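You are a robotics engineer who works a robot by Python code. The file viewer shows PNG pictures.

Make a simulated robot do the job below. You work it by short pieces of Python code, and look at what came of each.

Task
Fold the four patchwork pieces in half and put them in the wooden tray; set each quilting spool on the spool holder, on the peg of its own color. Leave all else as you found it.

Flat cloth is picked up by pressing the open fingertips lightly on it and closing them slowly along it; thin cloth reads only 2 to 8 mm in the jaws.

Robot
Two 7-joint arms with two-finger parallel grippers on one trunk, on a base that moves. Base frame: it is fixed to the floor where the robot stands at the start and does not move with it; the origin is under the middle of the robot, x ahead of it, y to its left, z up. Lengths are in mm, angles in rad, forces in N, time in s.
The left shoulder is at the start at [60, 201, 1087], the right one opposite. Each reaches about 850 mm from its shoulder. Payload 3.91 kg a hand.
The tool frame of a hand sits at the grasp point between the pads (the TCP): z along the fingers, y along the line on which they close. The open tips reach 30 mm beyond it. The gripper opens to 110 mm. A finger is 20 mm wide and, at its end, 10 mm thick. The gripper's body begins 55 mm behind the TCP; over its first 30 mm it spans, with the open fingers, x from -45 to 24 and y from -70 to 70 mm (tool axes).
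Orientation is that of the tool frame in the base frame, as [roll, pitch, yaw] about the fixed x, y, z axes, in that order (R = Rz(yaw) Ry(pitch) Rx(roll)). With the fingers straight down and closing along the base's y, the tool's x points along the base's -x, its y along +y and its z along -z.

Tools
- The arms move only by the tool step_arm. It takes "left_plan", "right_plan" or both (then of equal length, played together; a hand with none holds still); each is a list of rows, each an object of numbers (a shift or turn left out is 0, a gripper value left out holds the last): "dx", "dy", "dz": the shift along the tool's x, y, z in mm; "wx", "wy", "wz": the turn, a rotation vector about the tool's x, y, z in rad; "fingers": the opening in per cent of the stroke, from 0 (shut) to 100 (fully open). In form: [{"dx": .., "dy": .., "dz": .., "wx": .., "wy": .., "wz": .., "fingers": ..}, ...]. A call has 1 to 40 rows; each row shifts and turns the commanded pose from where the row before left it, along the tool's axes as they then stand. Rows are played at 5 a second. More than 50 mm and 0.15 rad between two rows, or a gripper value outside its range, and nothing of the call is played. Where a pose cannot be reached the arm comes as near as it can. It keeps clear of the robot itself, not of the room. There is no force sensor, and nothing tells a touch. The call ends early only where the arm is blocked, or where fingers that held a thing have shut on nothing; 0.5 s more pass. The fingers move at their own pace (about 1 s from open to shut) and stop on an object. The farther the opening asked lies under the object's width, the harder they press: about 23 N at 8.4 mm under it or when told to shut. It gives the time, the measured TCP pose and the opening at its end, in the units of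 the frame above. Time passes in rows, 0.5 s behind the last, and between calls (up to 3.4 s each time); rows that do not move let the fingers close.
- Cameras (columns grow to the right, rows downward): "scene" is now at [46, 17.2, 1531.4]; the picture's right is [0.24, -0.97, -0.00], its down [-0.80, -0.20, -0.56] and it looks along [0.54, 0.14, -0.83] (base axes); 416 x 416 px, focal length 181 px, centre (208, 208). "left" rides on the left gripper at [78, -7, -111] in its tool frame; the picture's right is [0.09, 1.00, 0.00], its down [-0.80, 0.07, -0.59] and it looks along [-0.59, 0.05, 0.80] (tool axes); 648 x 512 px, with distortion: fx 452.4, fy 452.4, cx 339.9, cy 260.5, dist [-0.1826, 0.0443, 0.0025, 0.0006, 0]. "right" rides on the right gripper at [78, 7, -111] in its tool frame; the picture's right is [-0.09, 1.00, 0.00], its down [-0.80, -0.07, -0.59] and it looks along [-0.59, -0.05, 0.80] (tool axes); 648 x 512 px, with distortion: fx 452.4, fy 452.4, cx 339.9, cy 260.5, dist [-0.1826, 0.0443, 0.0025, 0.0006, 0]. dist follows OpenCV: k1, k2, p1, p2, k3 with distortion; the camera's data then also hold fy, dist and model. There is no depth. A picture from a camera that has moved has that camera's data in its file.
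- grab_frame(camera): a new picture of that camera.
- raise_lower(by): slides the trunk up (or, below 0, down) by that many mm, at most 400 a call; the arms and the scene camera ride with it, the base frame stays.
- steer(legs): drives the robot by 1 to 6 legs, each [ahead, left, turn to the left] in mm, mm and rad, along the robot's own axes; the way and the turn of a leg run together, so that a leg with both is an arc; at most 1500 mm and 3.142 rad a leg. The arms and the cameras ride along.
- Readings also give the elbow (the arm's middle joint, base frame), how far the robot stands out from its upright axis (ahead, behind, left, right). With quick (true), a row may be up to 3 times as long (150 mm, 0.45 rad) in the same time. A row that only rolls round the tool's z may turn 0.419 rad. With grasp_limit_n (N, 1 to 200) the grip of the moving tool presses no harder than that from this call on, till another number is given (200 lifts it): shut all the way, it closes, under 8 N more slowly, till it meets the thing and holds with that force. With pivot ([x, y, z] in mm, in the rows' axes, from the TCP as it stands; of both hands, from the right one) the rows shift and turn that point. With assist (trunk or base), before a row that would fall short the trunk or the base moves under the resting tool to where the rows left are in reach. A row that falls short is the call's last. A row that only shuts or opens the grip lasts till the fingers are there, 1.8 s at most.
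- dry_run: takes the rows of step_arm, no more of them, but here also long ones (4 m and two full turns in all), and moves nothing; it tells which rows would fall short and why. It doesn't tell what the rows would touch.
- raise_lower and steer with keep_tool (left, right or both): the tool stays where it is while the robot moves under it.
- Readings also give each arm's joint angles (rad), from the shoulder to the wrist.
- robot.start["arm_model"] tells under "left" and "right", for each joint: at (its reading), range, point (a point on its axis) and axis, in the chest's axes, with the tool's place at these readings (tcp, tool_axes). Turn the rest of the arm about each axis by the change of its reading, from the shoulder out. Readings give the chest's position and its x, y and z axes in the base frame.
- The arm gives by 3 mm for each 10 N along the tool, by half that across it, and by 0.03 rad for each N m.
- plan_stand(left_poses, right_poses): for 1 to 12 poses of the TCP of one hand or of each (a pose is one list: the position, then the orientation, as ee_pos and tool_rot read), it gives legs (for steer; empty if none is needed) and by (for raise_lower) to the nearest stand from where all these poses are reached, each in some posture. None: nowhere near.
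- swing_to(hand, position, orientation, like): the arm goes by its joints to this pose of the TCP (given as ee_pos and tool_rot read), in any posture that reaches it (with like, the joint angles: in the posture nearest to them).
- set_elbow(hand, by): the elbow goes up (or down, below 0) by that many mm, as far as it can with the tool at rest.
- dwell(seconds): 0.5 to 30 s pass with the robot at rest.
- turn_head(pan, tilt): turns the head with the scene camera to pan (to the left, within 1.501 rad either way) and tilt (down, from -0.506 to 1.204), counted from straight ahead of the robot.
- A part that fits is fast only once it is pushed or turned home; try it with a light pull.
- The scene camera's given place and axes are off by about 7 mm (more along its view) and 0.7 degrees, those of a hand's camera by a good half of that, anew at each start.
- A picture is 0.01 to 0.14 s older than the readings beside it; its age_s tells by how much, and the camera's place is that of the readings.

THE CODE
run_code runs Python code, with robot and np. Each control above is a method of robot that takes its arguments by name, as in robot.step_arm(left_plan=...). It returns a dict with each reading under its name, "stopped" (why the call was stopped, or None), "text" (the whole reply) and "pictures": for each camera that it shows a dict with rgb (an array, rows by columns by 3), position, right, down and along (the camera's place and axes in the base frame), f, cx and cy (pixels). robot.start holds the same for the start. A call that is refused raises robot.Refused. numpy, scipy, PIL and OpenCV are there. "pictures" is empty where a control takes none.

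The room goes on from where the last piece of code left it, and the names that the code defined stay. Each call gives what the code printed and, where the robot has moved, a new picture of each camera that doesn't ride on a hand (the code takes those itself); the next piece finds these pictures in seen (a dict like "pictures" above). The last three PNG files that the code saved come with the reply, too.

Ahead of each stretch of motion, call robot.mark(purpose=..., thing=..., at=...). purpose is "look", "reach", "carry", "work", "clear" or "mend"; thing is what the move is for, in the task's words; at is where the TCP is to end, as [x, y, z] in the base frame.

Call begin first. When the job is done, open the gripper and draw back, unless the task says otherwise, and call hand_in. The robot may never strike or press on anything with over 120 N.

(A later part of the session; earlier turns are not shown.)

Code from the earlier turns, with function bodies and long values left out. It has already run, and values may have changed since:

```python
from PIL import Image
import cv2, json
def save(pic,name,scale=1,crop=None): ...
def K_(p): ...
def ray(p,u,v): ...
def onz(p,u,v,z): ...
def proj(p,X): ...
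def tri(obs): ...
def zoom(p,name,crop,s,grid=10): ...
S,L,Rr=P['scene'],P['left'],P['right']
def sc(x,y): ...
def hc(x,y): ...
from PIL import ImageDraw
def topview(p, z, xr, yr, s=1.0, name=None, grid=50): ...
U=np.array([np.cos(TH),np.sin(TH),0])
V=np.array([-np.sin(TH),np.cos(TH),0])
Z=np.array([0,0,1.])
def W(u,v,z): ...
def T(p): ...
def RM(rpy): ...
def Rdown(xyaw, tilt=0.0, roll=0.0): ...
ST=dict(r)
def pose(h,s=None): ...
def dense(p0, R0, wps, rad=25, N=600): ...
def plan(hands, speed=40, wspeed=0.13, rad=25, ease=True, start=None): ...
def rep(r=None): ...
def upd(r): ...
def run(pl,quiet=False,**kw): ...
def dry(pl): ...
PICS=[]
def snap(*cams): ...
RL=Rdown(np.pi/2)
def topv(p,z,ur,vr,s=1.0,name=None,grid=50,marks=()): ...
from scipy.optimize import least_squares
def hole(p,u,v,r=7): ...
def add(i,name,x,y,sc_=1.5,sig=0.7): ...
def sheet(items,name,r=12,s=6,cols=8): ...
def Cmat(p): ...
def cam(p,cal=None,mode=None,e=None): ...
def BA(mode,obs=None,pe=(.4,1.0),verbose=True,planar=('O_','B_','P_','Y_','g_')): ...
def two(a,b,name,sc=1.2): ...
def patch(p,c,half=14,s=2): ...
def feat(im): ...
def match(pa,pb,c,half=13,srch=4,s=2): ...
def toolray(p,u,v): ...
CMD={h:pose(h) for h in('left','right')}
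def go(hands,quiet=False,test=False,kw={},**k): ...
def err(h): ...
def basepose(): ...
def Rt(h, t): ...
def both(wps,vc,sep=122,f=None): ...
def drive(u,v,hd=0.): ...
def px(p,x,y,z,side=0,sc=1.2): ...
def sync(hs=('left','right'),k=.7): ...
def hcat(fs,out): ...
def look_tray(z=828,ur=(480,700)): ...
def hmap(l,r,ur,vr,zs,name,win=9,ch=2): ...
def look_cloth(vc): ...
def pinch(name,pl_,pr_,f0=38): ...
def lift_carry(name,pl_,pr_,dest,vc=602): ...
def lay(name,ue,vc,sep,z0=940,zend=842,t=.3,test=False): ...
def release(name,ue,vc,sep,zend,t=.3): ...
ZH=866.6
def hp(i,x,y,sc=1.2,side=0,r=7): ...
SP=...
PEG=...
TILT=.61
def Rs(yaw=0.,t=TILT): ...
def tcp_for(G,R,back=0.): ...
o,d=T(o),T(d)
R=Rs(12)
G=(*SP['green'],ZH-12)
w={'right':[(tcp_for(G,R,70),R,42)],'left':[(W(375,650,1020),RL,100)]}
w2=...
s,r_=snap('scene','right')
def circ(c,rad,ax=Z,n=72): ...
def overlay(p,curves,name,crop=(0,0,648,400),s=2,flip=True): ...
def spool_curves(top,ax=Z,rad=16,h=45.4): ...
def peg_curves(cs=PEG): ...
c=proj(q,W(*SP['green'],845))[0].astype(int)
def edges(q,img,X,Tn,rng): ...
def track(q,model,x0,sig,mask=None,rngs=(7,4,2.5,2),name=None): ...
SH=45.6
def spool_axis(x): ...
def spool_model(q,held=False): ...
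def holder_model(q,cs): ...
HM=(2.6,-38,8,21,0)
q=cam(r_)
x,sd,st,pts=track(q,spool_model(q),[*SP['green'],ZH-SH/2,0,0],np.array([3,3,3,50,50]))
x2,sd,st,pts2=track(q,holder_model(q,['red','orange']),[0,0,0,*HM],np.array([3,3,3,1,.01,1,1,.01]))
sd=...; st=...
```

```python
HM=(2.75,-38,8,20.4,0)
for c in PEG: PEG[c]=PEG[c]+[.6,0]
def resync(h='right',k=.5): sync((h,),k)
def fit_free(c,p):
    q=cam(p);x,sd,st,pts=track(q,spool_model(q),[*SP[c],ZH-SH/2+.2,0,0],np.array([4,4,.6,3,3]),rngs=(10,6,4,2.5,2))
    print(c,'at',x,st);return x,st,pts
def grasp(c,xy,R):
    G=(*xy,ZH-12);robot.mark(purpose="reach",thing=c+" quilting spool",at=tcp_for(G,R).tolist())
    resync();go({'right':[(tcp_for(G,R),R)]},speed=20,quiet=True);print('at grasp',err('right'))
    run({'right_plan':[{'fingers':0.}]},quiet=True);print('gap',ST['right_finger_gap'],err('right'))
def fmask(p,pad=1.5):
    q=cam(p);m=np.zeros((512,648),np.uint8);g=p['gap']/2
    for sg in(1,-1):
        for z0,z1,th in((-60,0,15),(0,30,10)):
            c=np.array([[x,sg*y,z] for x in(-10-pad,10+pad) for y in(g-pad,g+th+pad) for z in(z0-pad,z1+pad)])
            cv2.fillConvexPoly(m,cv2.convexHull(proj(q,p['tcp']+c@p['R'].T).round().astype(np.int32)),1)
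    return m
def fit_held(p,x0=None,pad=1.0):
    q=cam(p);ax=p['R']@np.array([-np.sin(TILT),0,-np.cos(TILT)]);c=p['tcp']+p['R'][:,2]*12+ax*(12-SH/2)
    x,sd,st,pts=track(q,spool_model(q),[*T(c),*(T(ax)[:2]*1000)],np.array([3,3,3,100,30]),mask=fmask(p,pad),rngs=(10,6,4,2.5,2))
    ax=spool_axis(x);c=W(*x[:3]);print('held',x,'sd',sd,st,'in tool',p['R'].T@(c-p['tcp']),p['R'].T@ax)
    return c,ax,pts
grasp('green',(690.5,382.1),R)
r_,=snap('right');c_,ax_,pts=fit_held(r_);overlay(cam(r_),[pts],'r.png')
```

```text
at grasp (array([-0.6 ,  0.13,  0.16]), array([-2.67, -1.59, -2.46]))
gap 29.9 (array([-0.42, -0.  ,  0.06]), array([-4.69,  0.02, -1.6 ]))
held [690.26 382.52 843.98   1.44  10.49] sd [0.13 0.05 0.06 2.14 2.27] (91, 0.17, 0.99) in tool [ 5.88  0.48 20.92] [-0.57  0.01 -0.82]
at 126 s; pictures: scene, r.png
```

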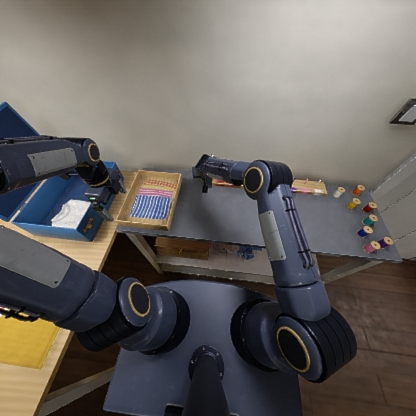

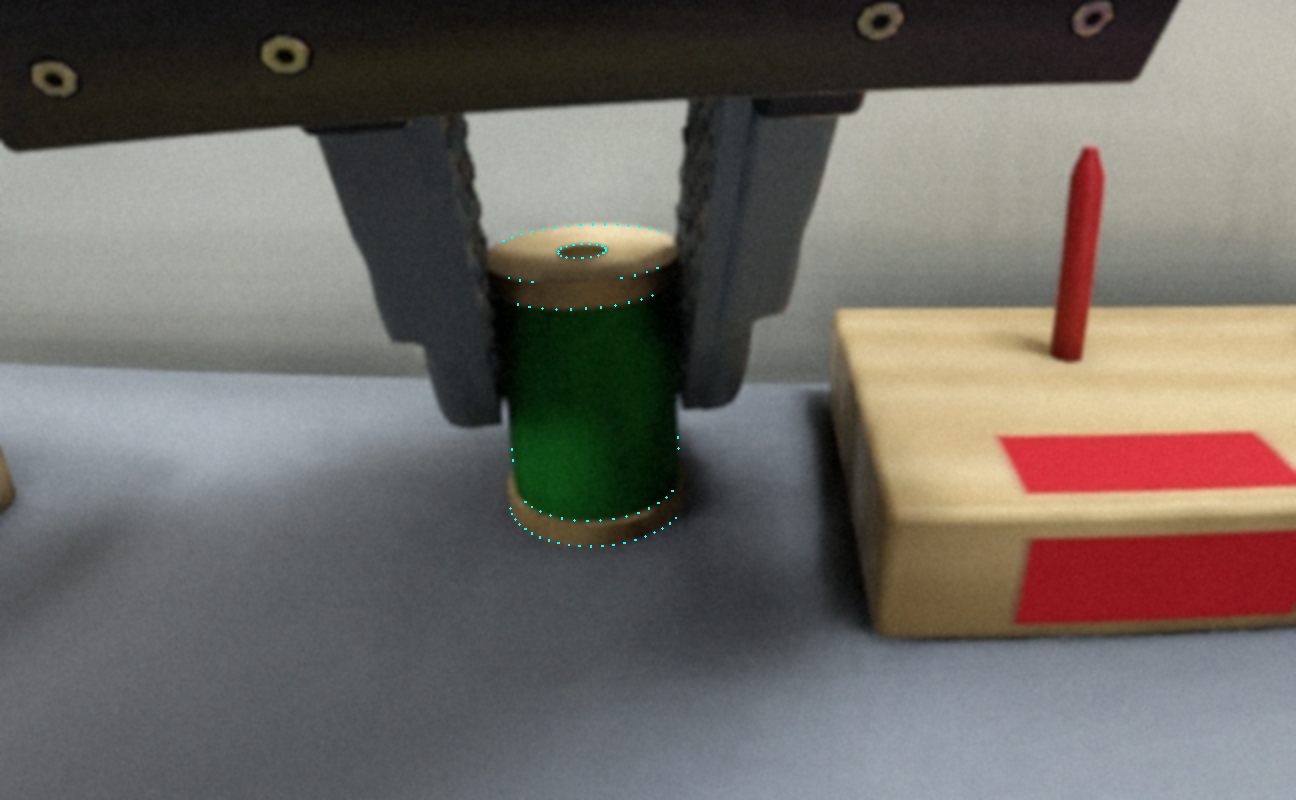

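```python
ORDER=['white','pink','purple','blue','teal','green','yellow','orange','red'];DONE=[]
def hover_tcp(c,R,cin,zb=891.5):
    return W(*PEG[c],zb+SH/2)-R@cin
def measure(c,name='r.png'):
    p,=snap('right');q=cam(p);cc,ax,pts=fit_held(p)
    m=fmask(p,2)
    def addsp(top,a): cv2.fillConvexPoly(m,cv2.convexHull(proj(q,np.vstack([circ(top+a*1.5,17.5,a),circ(top-a*(SH+1.5),17.5,a)])).round().astype(np.int32)),1)
    addsp(cc+ax*SH/2,ax)
    for d in DONE: addsp(W(*PEG[d],843+SH),Z)
    i=ORDER.index(c);cs=ORDER[max(0,i-1):i+2]
    x,sd,st,pts2=track(q,holder_model(q,cs),[0,0,-.4],np.array([2,3,1.]),mask=m,rngs=(10,6,4,2.5,2))
    peg=W(*PEG[c],0)+W(x[0],x[1],0);bot=cc-ax*SH/2
    print('holder offset',x,sd,st,'| bottom',T(bot),'peg-bottom',T(peg-bot)[:2])
    overlay(q,[pts,pts2],name)
    return dict(p=p,c=cc,ax=ax,bot=bot,peg=peg,ztop=843+x[2],ok=st[2]>.8 and st[0]>40)
cin=r_['R'].T@(c_-r_['tcp']);R1=Rs(0)
robot.mark(purpose="carry",thing="green quilting spool",at=hover_tcp('green',R1,cin,843).tolist())
p0=CMD['right'][0];h=hover_tcp('green',R1,cin)
go({'right':[(p0+Z*85,R),(h+Z*16,R1),(h,R1)]},speed=[28,42,14],rad=[30,14]);print(err('right'))
M=measure('green')
```

```text
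rows 12
left uvz [ 375.04  649.35 1019.6 ] z-axis [0.0, 0.002, -1.0] xyaw 90.1 gap 109.8 q [0.487, 0.18, 0.192, 1.881, -0.436, 1.018, -1.66] elb [ 107.7   624.79 1389.  ]
right uvz [696.78 118.26 935.3 ] z-axis [0.574, -0.0, -0.819] xyaw -179.9 gap 29.9 q [-0.023, 0.946, 0.086, 1.292, -1.0, 0.468, 0.764] elb [ 334.11   20.57 1274.  ]
t 128.6 base uv [ -0.99 284.96] head 0.7 stopped: None out [720.0, 290.0, 470.0, 330.0] chest z 1086.2
(array([ 0.38, -0.27,  0.49]), array([-1.3 , -1.  ,  1.13]))
held [704.07 118.75 914.72   2.15   6.2 ] sd [0.16 0.05 0.08 2.33 2.4 ] (95, 0.28, 0.86) in tool [ 5.84  0.52 21.04] [-0.58  0.   -0.82]
holder offset [ 0.76 -0.83  0.41] [0.08 0.03 0.13] (89, 0.18, 1.0) | bottom [704.02 118.61 891.92] peg-bottom [ 0.31 -0.45]
at 129 s; pictures: scene, r.png
```

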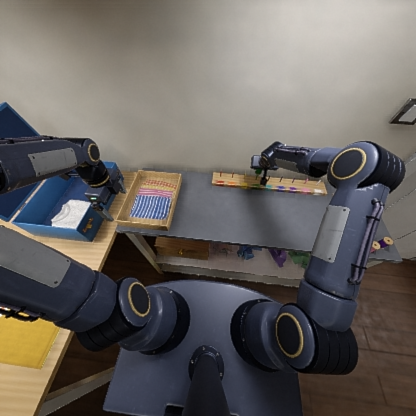

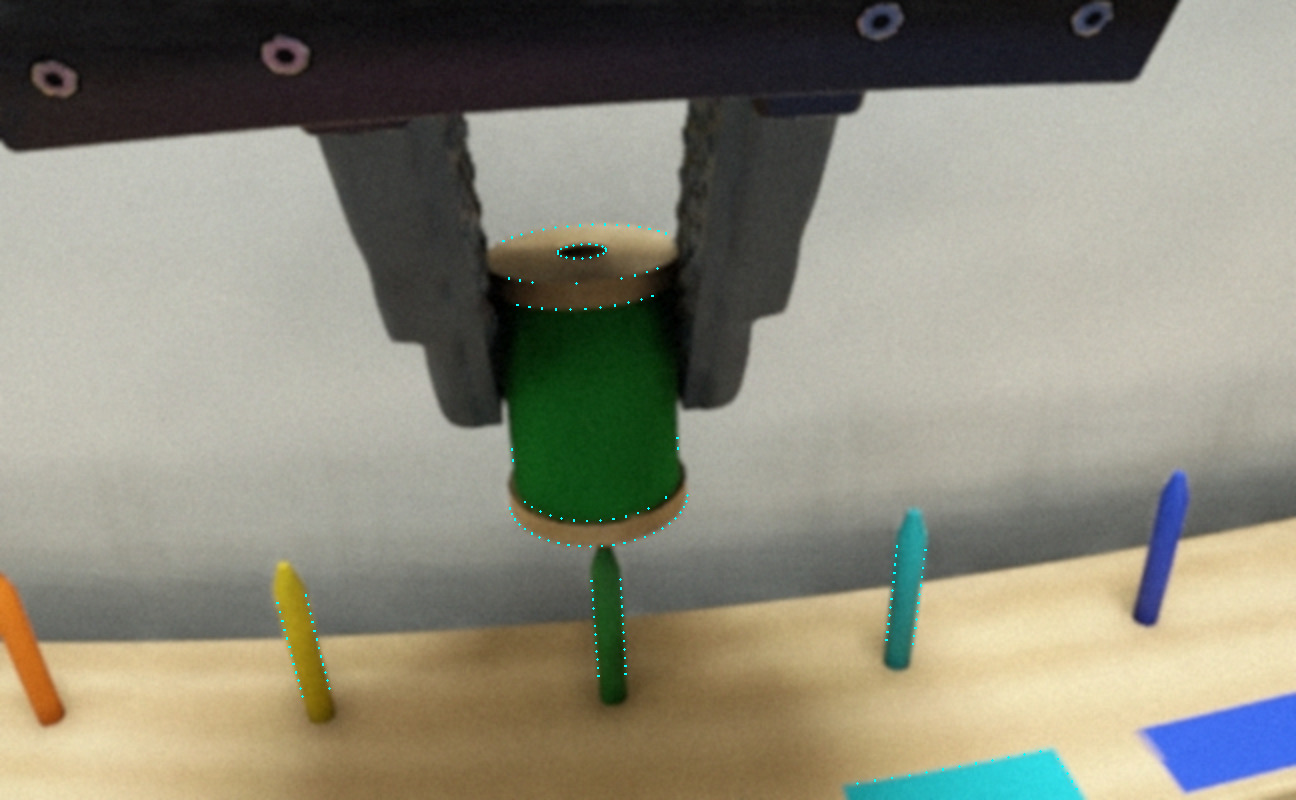

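```python
def lower(M,zs,speed):
    p=M['p'];d=M['peg']-M['bot'];d[2]=0
    CMD['right']=(p['tcp']-.5*(p['tcp']-CMD['right'][0]),CMD['right'][1]) if False else CMD['right']
    base=CMD['right'][0]+d
    M['base']=base;M['z0']=M['bot'][2]
    go({'right':[(base+Z*(z-M['bot'][2]),None) for z in zs]},speed=speed,rad=1,quiet=True);print(err('right'),ST['right_finger_gap'])
lower(M,[886,868],[5,7])
M2=measure('green')
```

```text
(array([ 0.43, -0.09,  0.71]), array([-1.31,  1.  ,  1.13])) 29.9
held [703.77 118.5  891.18   6.78   5.87] sd [0.21 0.05 0.08 2.37 2.4 ] (91, 0.33, 0.78) in tool [ 6.24  0.53 20.54] [-0.58  0.   -0.82]
holder offset [ 0.92 -0.67 -0.29] [0.07 0.03 0.08] (141, 0.37, 0.82) | bottom [703.62 118.37 868.38] peg-bottom [ 0.87 -0.03]
at 130 s; pictures: scene, r.png
```

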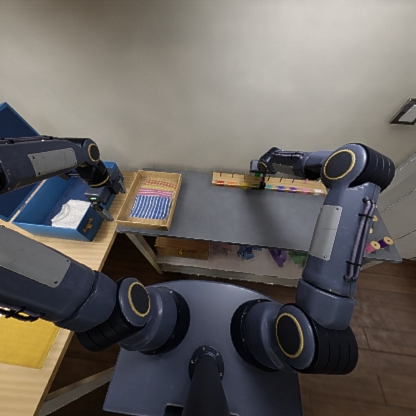

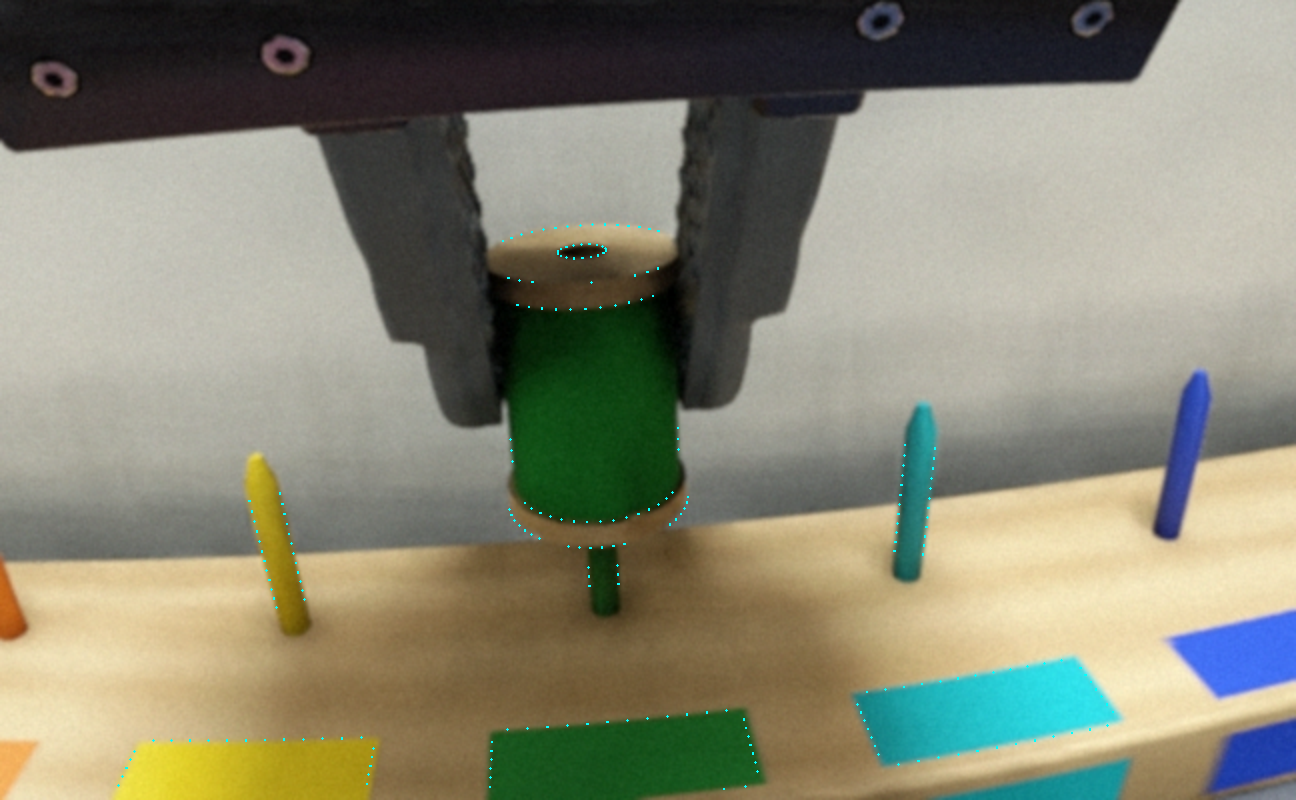

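```python
def let_go(c):
    R=CMD['right'][1];p=CMD['right'][0];robot.mark(purpose="clear",thing=c+" quilting spool",at=(p-R[:,2]*60).tolist())
    run({'right_plan':[{'fingers':40.}]},quiet=True)
    go({'right':[(p-R[:,2]*60,None)]},speed=24,quiet=True);DONE.append(c)
    p,=snap('right');q=cam(p)
    x,sd,st,pts=track(q,spool_model(q),[*PEG[c],842.6+SH/2,0,0],np.array([3,3,3,50,50]),mask=fmask(p),rngs=(10,6,4,2.5,2))
    print(c,'placed: off peg',x[:2]-PEG[c],'bottom z %.1f'%(x[2]-SH/2),'lean',x[3:],st);overlay(q,[],'placed.png');return p
go({'right':[(M['base']+Z*(843-M['z0'])+U*.3,None)]},speed=9,quiet=True);print(err('right'))
let_go('green')
def shifted(G,dv): return (G[0],G[1]+dv,G[2])
YG={'pink':-25,'purple':-25,'blue':-25,'teal':-22,'yellow':-20,'red':-22,'white':-15,'orange':-20}
YP={'white':-8,'pink':-5,'purple':0,'blue':0,'teal':0,'yellow':5,'orange':8,'red':12}
for c in YG:
    Ra,Rb=Rs(YG[c]),Rs(YP[c]);G=shifted((*SP[c],ZH-12),110);H=shifted((*PEG[c],940),110);H2=shifted((*PEG[c],876),110)
    print(c,end=' ');go({'right':[(tcp_for(G,Ra,70),Ra),(tcp_for(G,Ra),Ra),(tcp_for(G,Ra)+Z*85,Ra),(tcp_for(H,Rb),Rb),(tcp_for(H2,Rb),Rb)]},speed=49,wspeed=.149,test=True)
```

```text
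(array([0.4 , 0.27, 0.51]), array([-1.3 , -1.  , -0.87]))
green placed: off peg [ 1.13 -0.78] bottom z 843.1 lean [-0.04  2.16] (146, 0.1, 1.0)
pink 22 every row is in reach
purple 23 every row is in reach
blue 21 every row is in reach
teal 23 every row is in reach
yellow 22 every row is in reach
red 27 every row is in reach
white 13 every row is in reach
orange 25 every row is in reach
at 133 s; pictures: scene, placed.png
```

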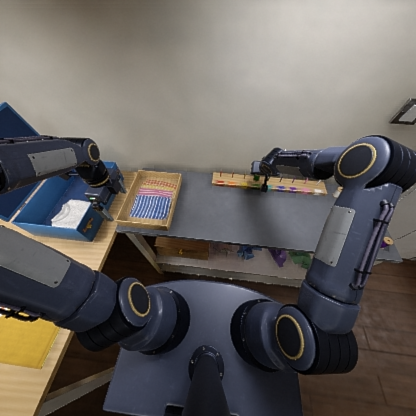

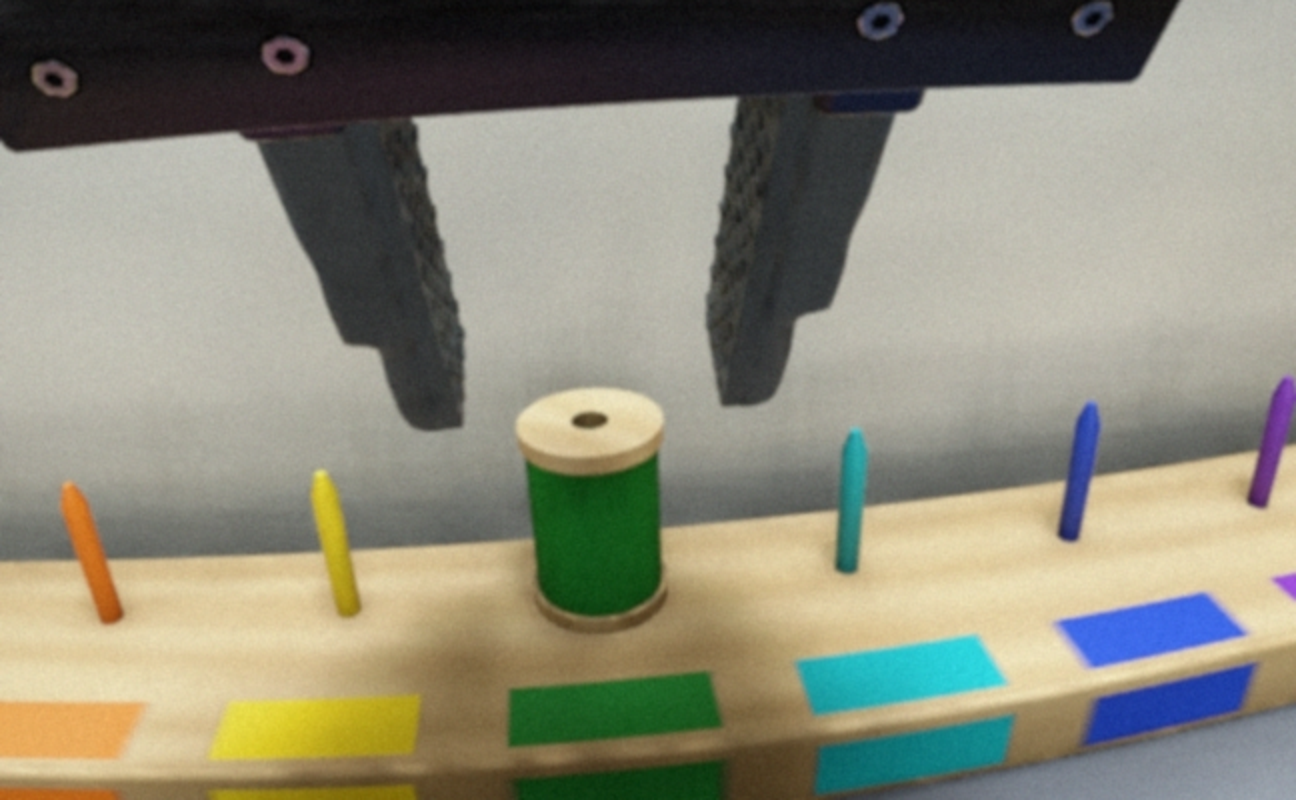

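```python
YG={'pink':-35,'purple':-35,'blue':-32,'teal':-28,'yellow':-22,'red':-24,'white':-15,'orange':-20}
def approach(c):
    R=Rs(YG[c]);G=(*SP[c],ZH-12);robot.mark(purpose="reach",thing=c+" quilting spool",at=tcp_for(G,R).tolist())
    w={'right':[(tcp_for(G,R,70),R,42)]}
    r=robot.dry_run(**plan(w,start=CMD,speed=45));assert 'every row' in r['text'],r['text']
    r=go(w,speed=45,quiet=True);assert not r['stopped']
    print('q',ST['right_joint angles'],err('right'))
    p,=snap('right');x,st,pts=fit_free(c,p);overlay(cam(p),[pts],'free.png');return x,st,R
robot.mark(purpose="reach",thing="pink quilting spool",at=tcp_for((*SP['pink'],ZH-12),Rs(-35)).tolist())
drive(-1,175,np.radians(.7));sync()
x,st,R=approach('pink')
```

```text
left uvz [ 374.3   539.43 1019.4 ] z-axis [0.0, 0.002, -1.0] xyaw 90.1 gap 109.8 q [0.487, 0.18, 0.192, 1.883, -0.438, 1.018, -1.656] elb [ 107.44  515.3  1389.  ]
right uvz [662.5    8.54 935.1 ] z-axis [0.572, -0.0, -0.82] xyaw -179.9 gap 44.0 q [-0.072, 0.866, 0.005, 1.457, -1.065, 0.389, 0.894] elb [ 316.43  -83.95 1298.  ]
t 134.7 base uv [ -0.72 170.81] head 0.7 stopped: None out [690.0, 290.0, 470.0, 320.0] chest z 1085.8
err (array([ 0.16, -0.57, -0.4 ]), array([ 2.  , -0.41,  1.65])) (array([-0.2 , -0.2 ,  0.43]), array([-1.31,  1.  ,  1.13]))
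q [-0.284, 0.705, -1.346, 2.244, -1.047, -0.571, 1.105] (array([-0.51,  1.51, -0.31]), array([ 0.69, -4.15,  0.78]))
pink at [ 393.54 -325.84  844.51    1.27    2.58] (145, 0.21, 0.97)
at 138 s; pictures: scene, free.png
```

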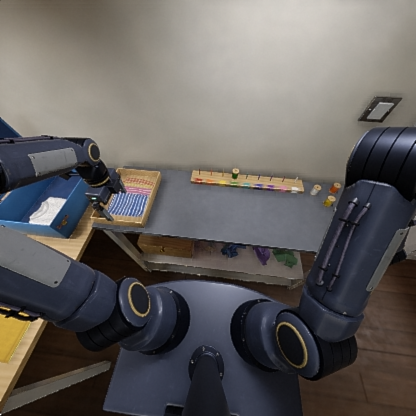

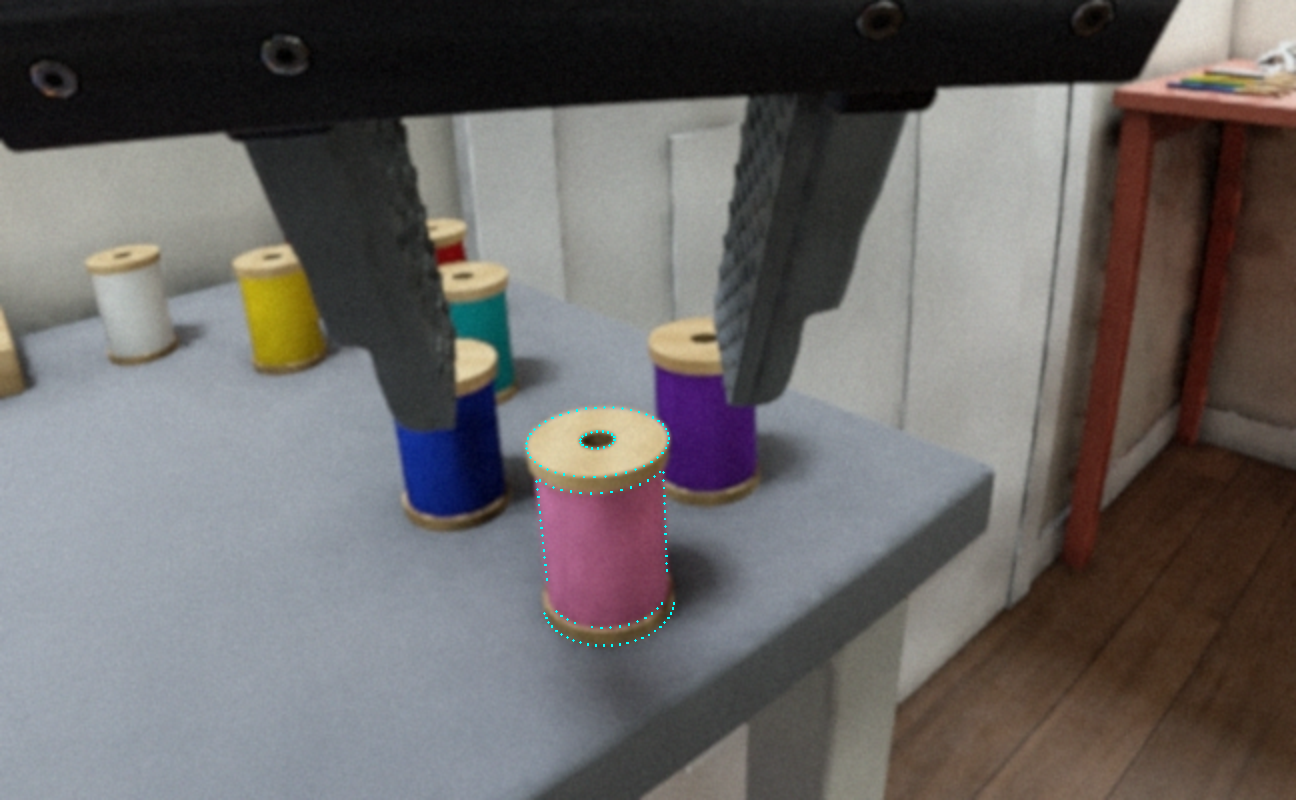

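```python
def pick_carry(c,x,R):
    grasp(c,x[:2],R);assert 28<ST['right_finger_gap']<33
    p,=snap('right');cc,ax,pts=fit_held(p);cin=p['R'].T@(cc-p['tcp']);R1=Rs(YP[c])
    assert np.linalg.norm(cin-[6,.5,21])<4
    robot.mark(purpose="carry",thing=c+" quilting spool",at=hover_tcp(c,R1,cin,843).tolist())
    p0=CMD['right'][0];h=hover_tcp(c,R1,cin)
    w={'right':[(p0+Z*85,R),(h+Z*16,R1),(h,R1)]};k=dict(speed=[28,44,12],rad=[30,14])
    r=robot.dry_run(**plan(w,start=CMD,**k));assert 'every row' in r['text'],r['text']
    r=go(w,quiet=True,**k);assert not r['stopped'];print('q',ST['right_joint angles'],err('right'))
    return measure(c)
M=pick_carry('pink',x,R)
```

```text
at grasp (array([-0.18, -0.68, -0.64]), array([ 0.49, -1.57, -1.37]))
gap 30.4 (array([ 0.25, -0.55, -0.04]), array([-0.85, -0.63, -0.51]))
held [ 393.61 -325.58  844.18   -1.7    -1.58] sd [0.12 0.09 0.07 1.99 2.11] (98, 0.18, 1.0) in tool [ 6.47  0.57 20.15] [-0.57 -0.   -0.82]
q [-0.386, 1.173, -1.11, 1.258, -1.904, -0.588, 2.293] (array([ 0.02, -0.73, -0.22]), array([-4.65, -0.6 ,  0.1 ]))
held [ 704.38 -121.84  913.91    1.06   -0.14] sd [0.13 0.05 0.07 2.28 2.49] (93, 0.21, 0.99) in tool [ 6.21  0.6  20.54] [-0.57 -0.   -0.82]
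holder offset [ 0.82 -1.08  0.68] [0.08 0.03 0.1 ] (93, 0.29, 0.86) | bottom [ 704.35 -121.83  891.11] peg-bottom [ 0.38 -0.25]
at 145 s; pictures: scene, r.png
```

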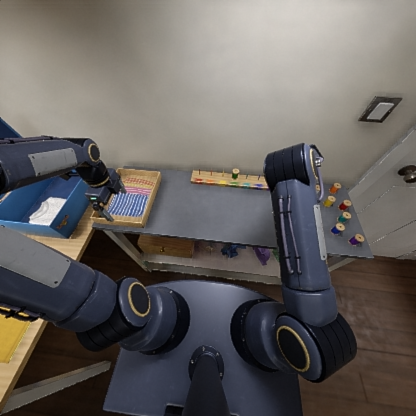

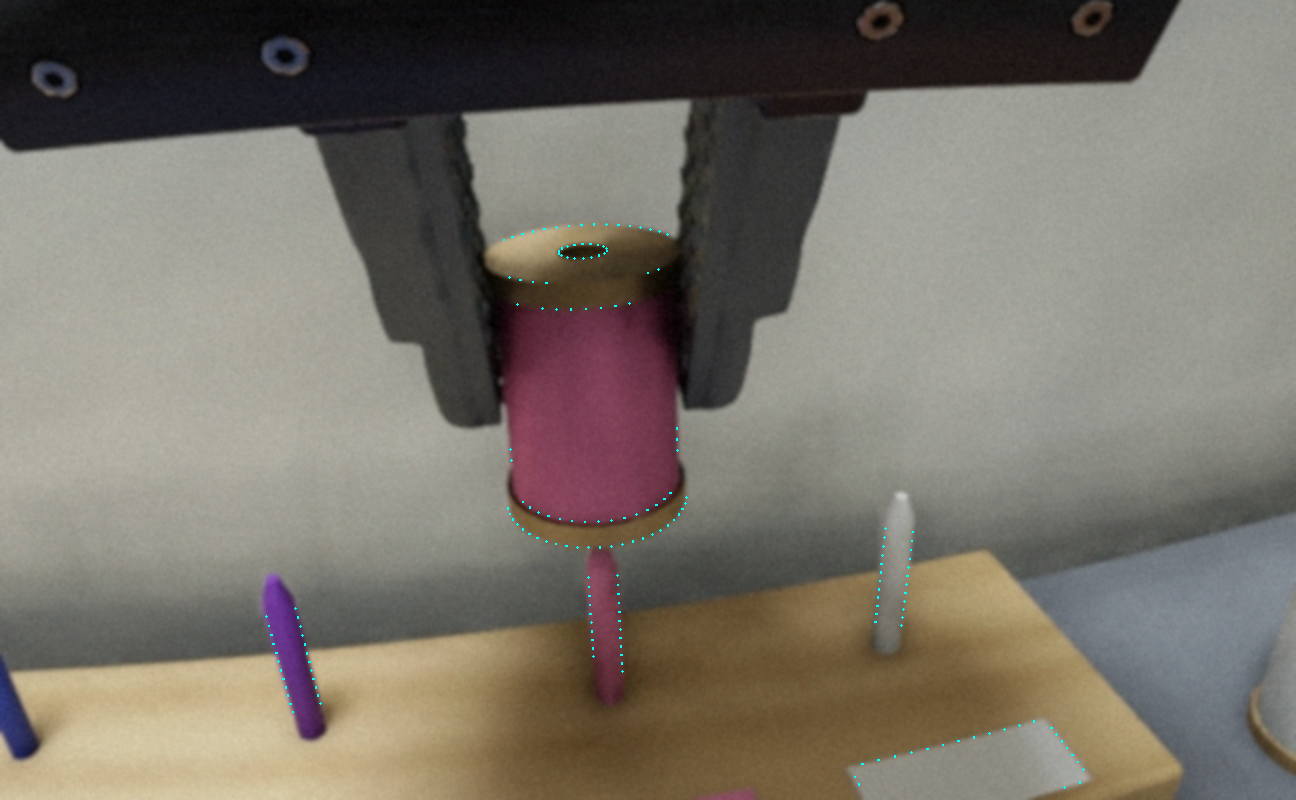

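```python
def seat(c,M):
    assert np.linalg.norm((M['peg']-M['bot'])[:2])<2.5
    lower(M,[886,872,843.2],[5,7,10])
    e=err('right')[0];assert abs(e[2])<2.2 and ST['right_finger_gap']>28,'not seated freely'
    p,=snap('right');cc,ax,pts=fit_held(p);assert abs(cc[2]-SH/2-843.2)<2.5,'spool shifted'
    return let_go(c)
seat('pink',M);sync(('right',))
x,st,R=approach('purple')
```

```text
(array([-0.02, -1.45, -0.31]), array([-4.65, -0.6 ,  0.1 ])) 30.4
held [ 704.29 -122.81  866.03    1.9     0.81] sd [0.17 0.06 0.07 2.08 2.52] (75, 0.18, 1.0) in tool [ 6.49  0.55 20.19] [-0.58 -0.   -0.82]
pink placed: off peg [ 0.29 -1.28] bottom z 843.4 lean [4.54 0.79] (141, 0.21, 0.94)
q [-0.066, 0.654, -1.189, 2.028, -1.269, -0.496, 1.265] (array([-0.02,  1.34,  0.09]), array([ 4.14,  0.76, -1.23]))
purple at [ 418.81 -384.7   844.13    2.24    1.63] (146, 0.13, 0.99)
at 152 s; pictures: scene, placed.png, free.png
```

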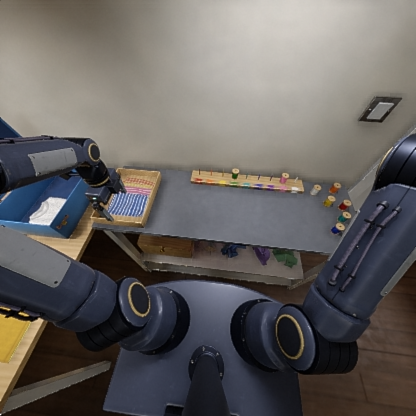

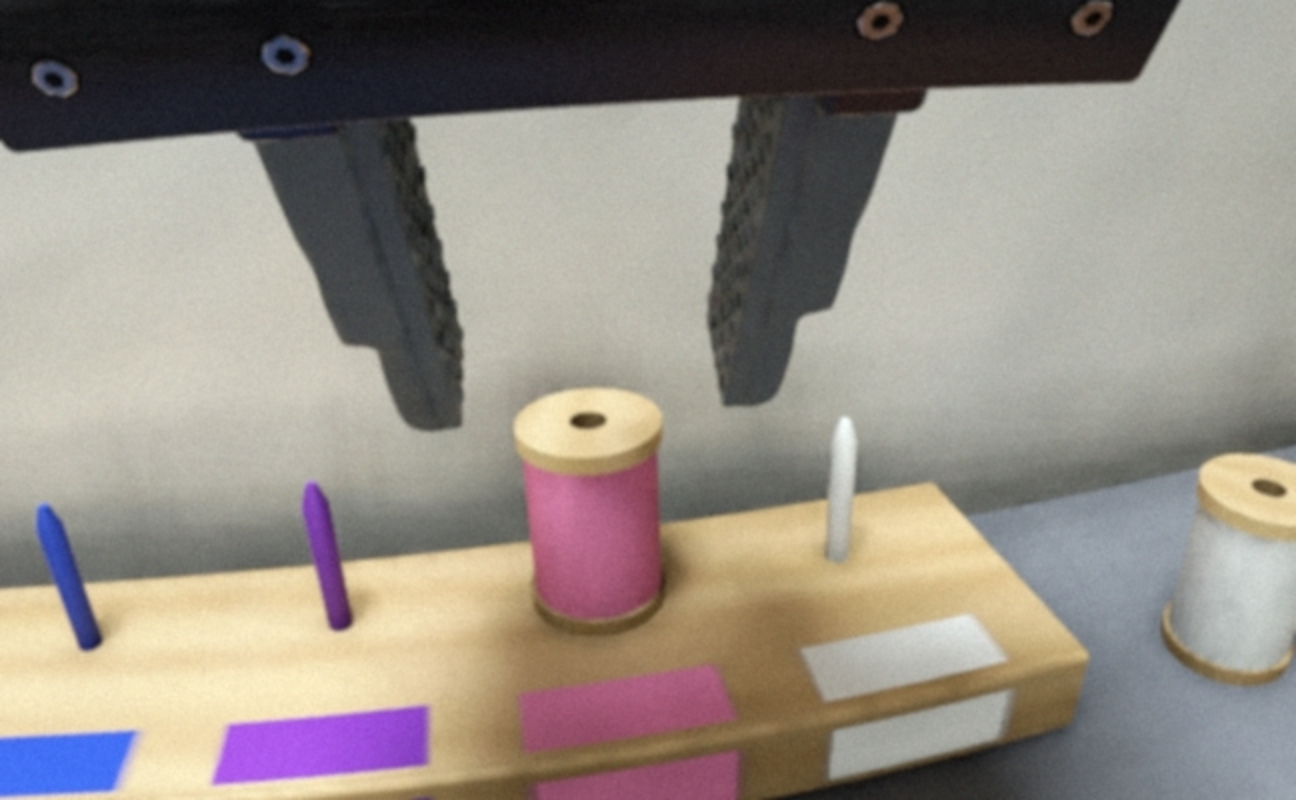

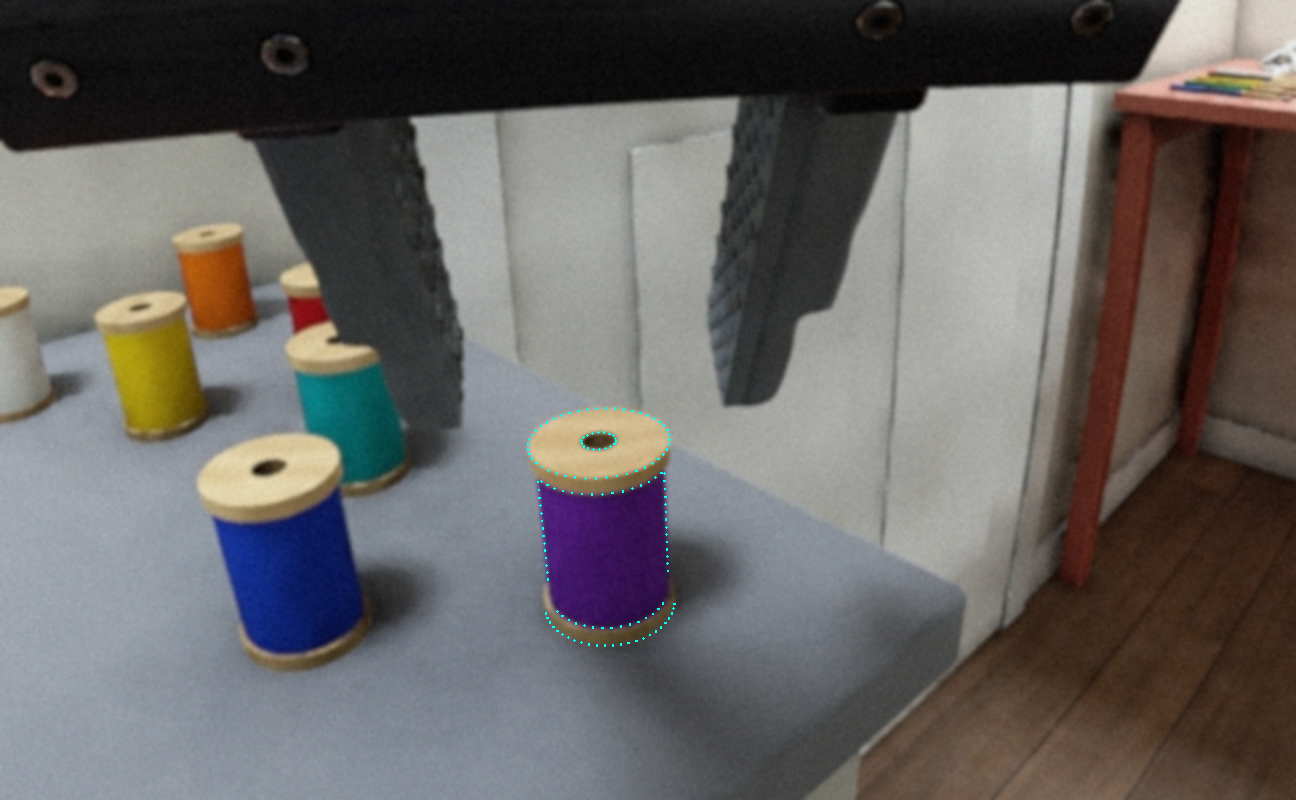

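```python
def approach(c):
    R=Rs(YG[c]);G=(*SP[c],ZH-12);robot.mark(purpose="reach",thing=c+" quilting spool",at=tcp_for(G,R).tolist())
    w={'right':[(tcp_for(G,R,70),R)]}
    r=robot.dry_run(**plan(w,start=CMD,speed=45));assert 'every row' in r['text'],r['text']
    r=go(w,speed=45,quiet=True);assert not r['stopped']
    print('q',ST['right_joint angles'],err('right'))
    p,=snap('right');x,st,pts=fit_free(c,p);overlay(cam(p),[pts],'free.png');return x,st,R
M=pick_carry('purple',x,R)
```

```text
at grasp (array([ 0.62, -0.59, -0.64]), array([ 4.14,  0.76, -1.23]))
gap 29.5 (array([ 0.05, -0.39, -0.24]), array([ 3.37,  2.52, -2.37]))
held [ 418.45 -384.28  844.02    4.      2.54] sd [0.12 0.09 0.07 2.05 2.03] (100, 0.18, 0.92) in tool [ 6.5   0.42 20.04] [-0.57  0.01 -0.82]
q [-0.475, 1.182, -1.08, 1.29, -1.902, -0.571, 2.279] (array([ 0.21, -0.94,  0.65]), array([ 2.93, -4.01, -1.89]))
held [704.26 -61.81 914.92  -7.07   0.67] sd [0.15 0.05 0.07 2.12 2.28] (93, 0.21, 0.84) in tool [ 6.41  0.5  20.18] [-0.57  0.   -0.82]
holder offset [ 0.74 -1.07  0.76] [0.1  0.03 0.13] (65, 0.12, 1.0) | bottom [704.42 -61.83 892.12] peg-bottom [ 0.14 -0.24]
at 158 s; pictures: scene, r.png
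```

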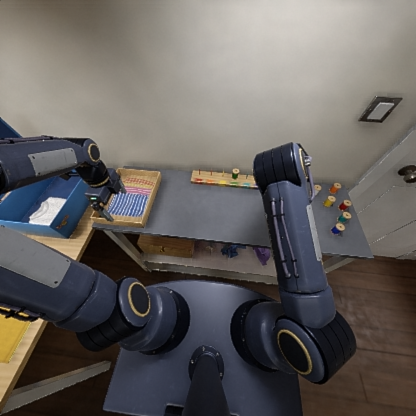

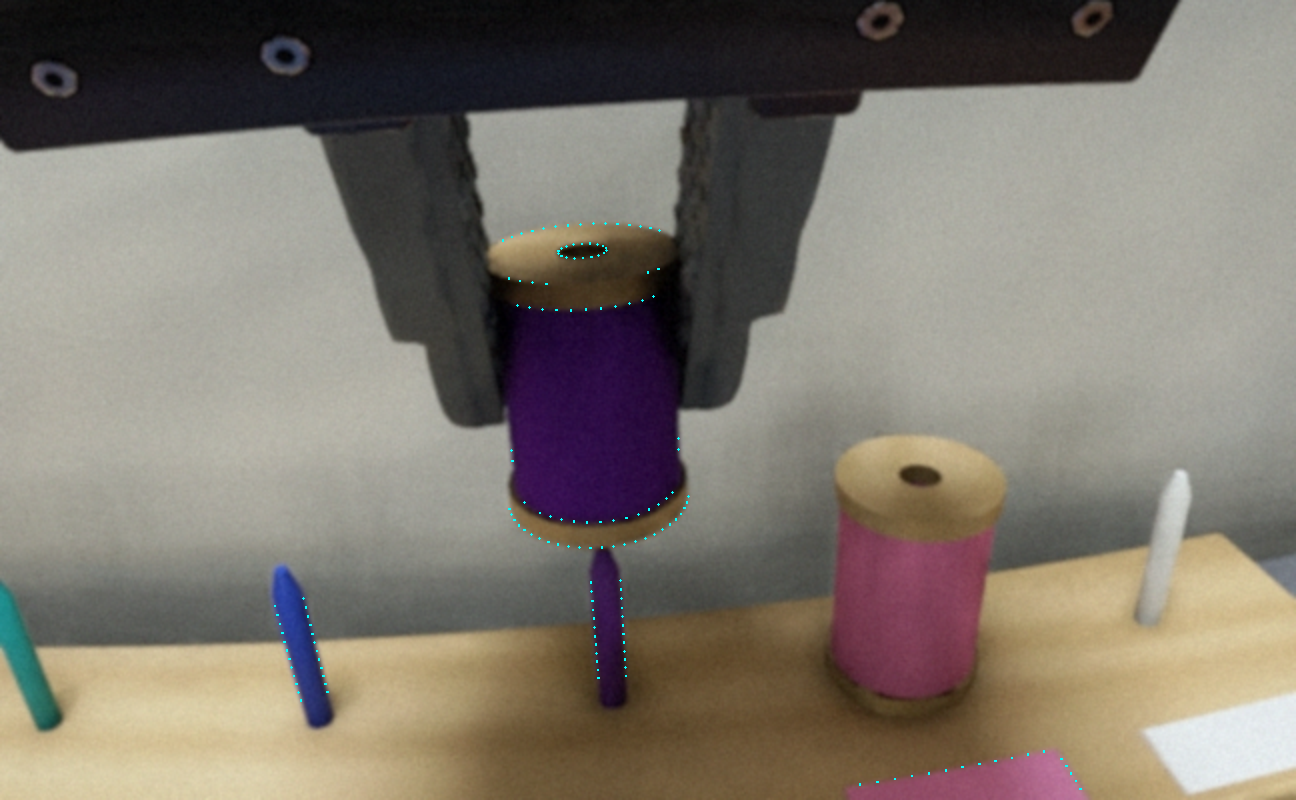

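```python
def nxt(prev,M,c):
    seat(prev,M);sync(('right',))
    x,st,R=approach(c);assert st[2]>.8 and st[0]>90 and np.hypot(*(x[:2]-SP[c]))<6
    return pick_carry(c,x,R)
M=nxt('purple',M,'blue')
```

```text
(array([ 0.25, -1.44,  0.57]), array([ 1.3 , -4.  , -3.04])) 29.5
held [702.97 -62.6  866.33   0.65   2.8 ] sd [0.23 0.05 0.08 2.09 2.4 ] (76, 0.17, 0.92) in tool [ 7.37  0.48 18.99] [-0.58  0.   -0.82]
purple placed: off peg [ 0.9  -1.67] bottom z 843.2 lean [1.39 1.96] (145, 0.12, 1.0)
q [-0.264, 0.724, -1.206, 2.07, -1.169, -0.442, 1.286] (array([ 0.32, -0.18,  0.59]), array([1.64, 0.16, 1.27]))
blue at [ 460.03 -322.03  844.31    0.31    3.91] (146, 0.16, 1.0)
at grasp (array([ 0.4 , -0.39, -0.84]), array([ 1.64,  0.15, -0.73]))
gap 29.9 (array([ 0.11, -0.34, -0.34]), array([1.87, 2.37, 0.59]))
held [ 460.02 -321.67  844.22   -1.37    4.13] sd [0.12 0.08 0.07 2.25 2.17] (99, 0.23, 0.98) in tool [ 6.08  0.52 19.98] [-0.57  0.   -0.82]
q [-0.595, 1.248, -1.11, 1.29, -1.944, -0.559, 2.442] (array([-0.27,  1.18, -1.06]), array([-2.95,  4.  , -0.01]))
held [703.92   0.08 912.83   6.56   4.83] sd [0.17 0.05 0.08 2.29 2.37] (95, 0.31, 0.87) in tool [ 5.86  0.49 20.6 ] [-0.57  0.   -0.82]
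holder offset [ 0.74 -1.01  0.5 ] [0.1  0.03 0.12] (67, 0.13, 0.99) | bottom [703.77  -0.03 890.03] peg-bottom [ 0.71 -1.99]
at 172 s; pictures: scene, placed.png, free.png, r.png
```

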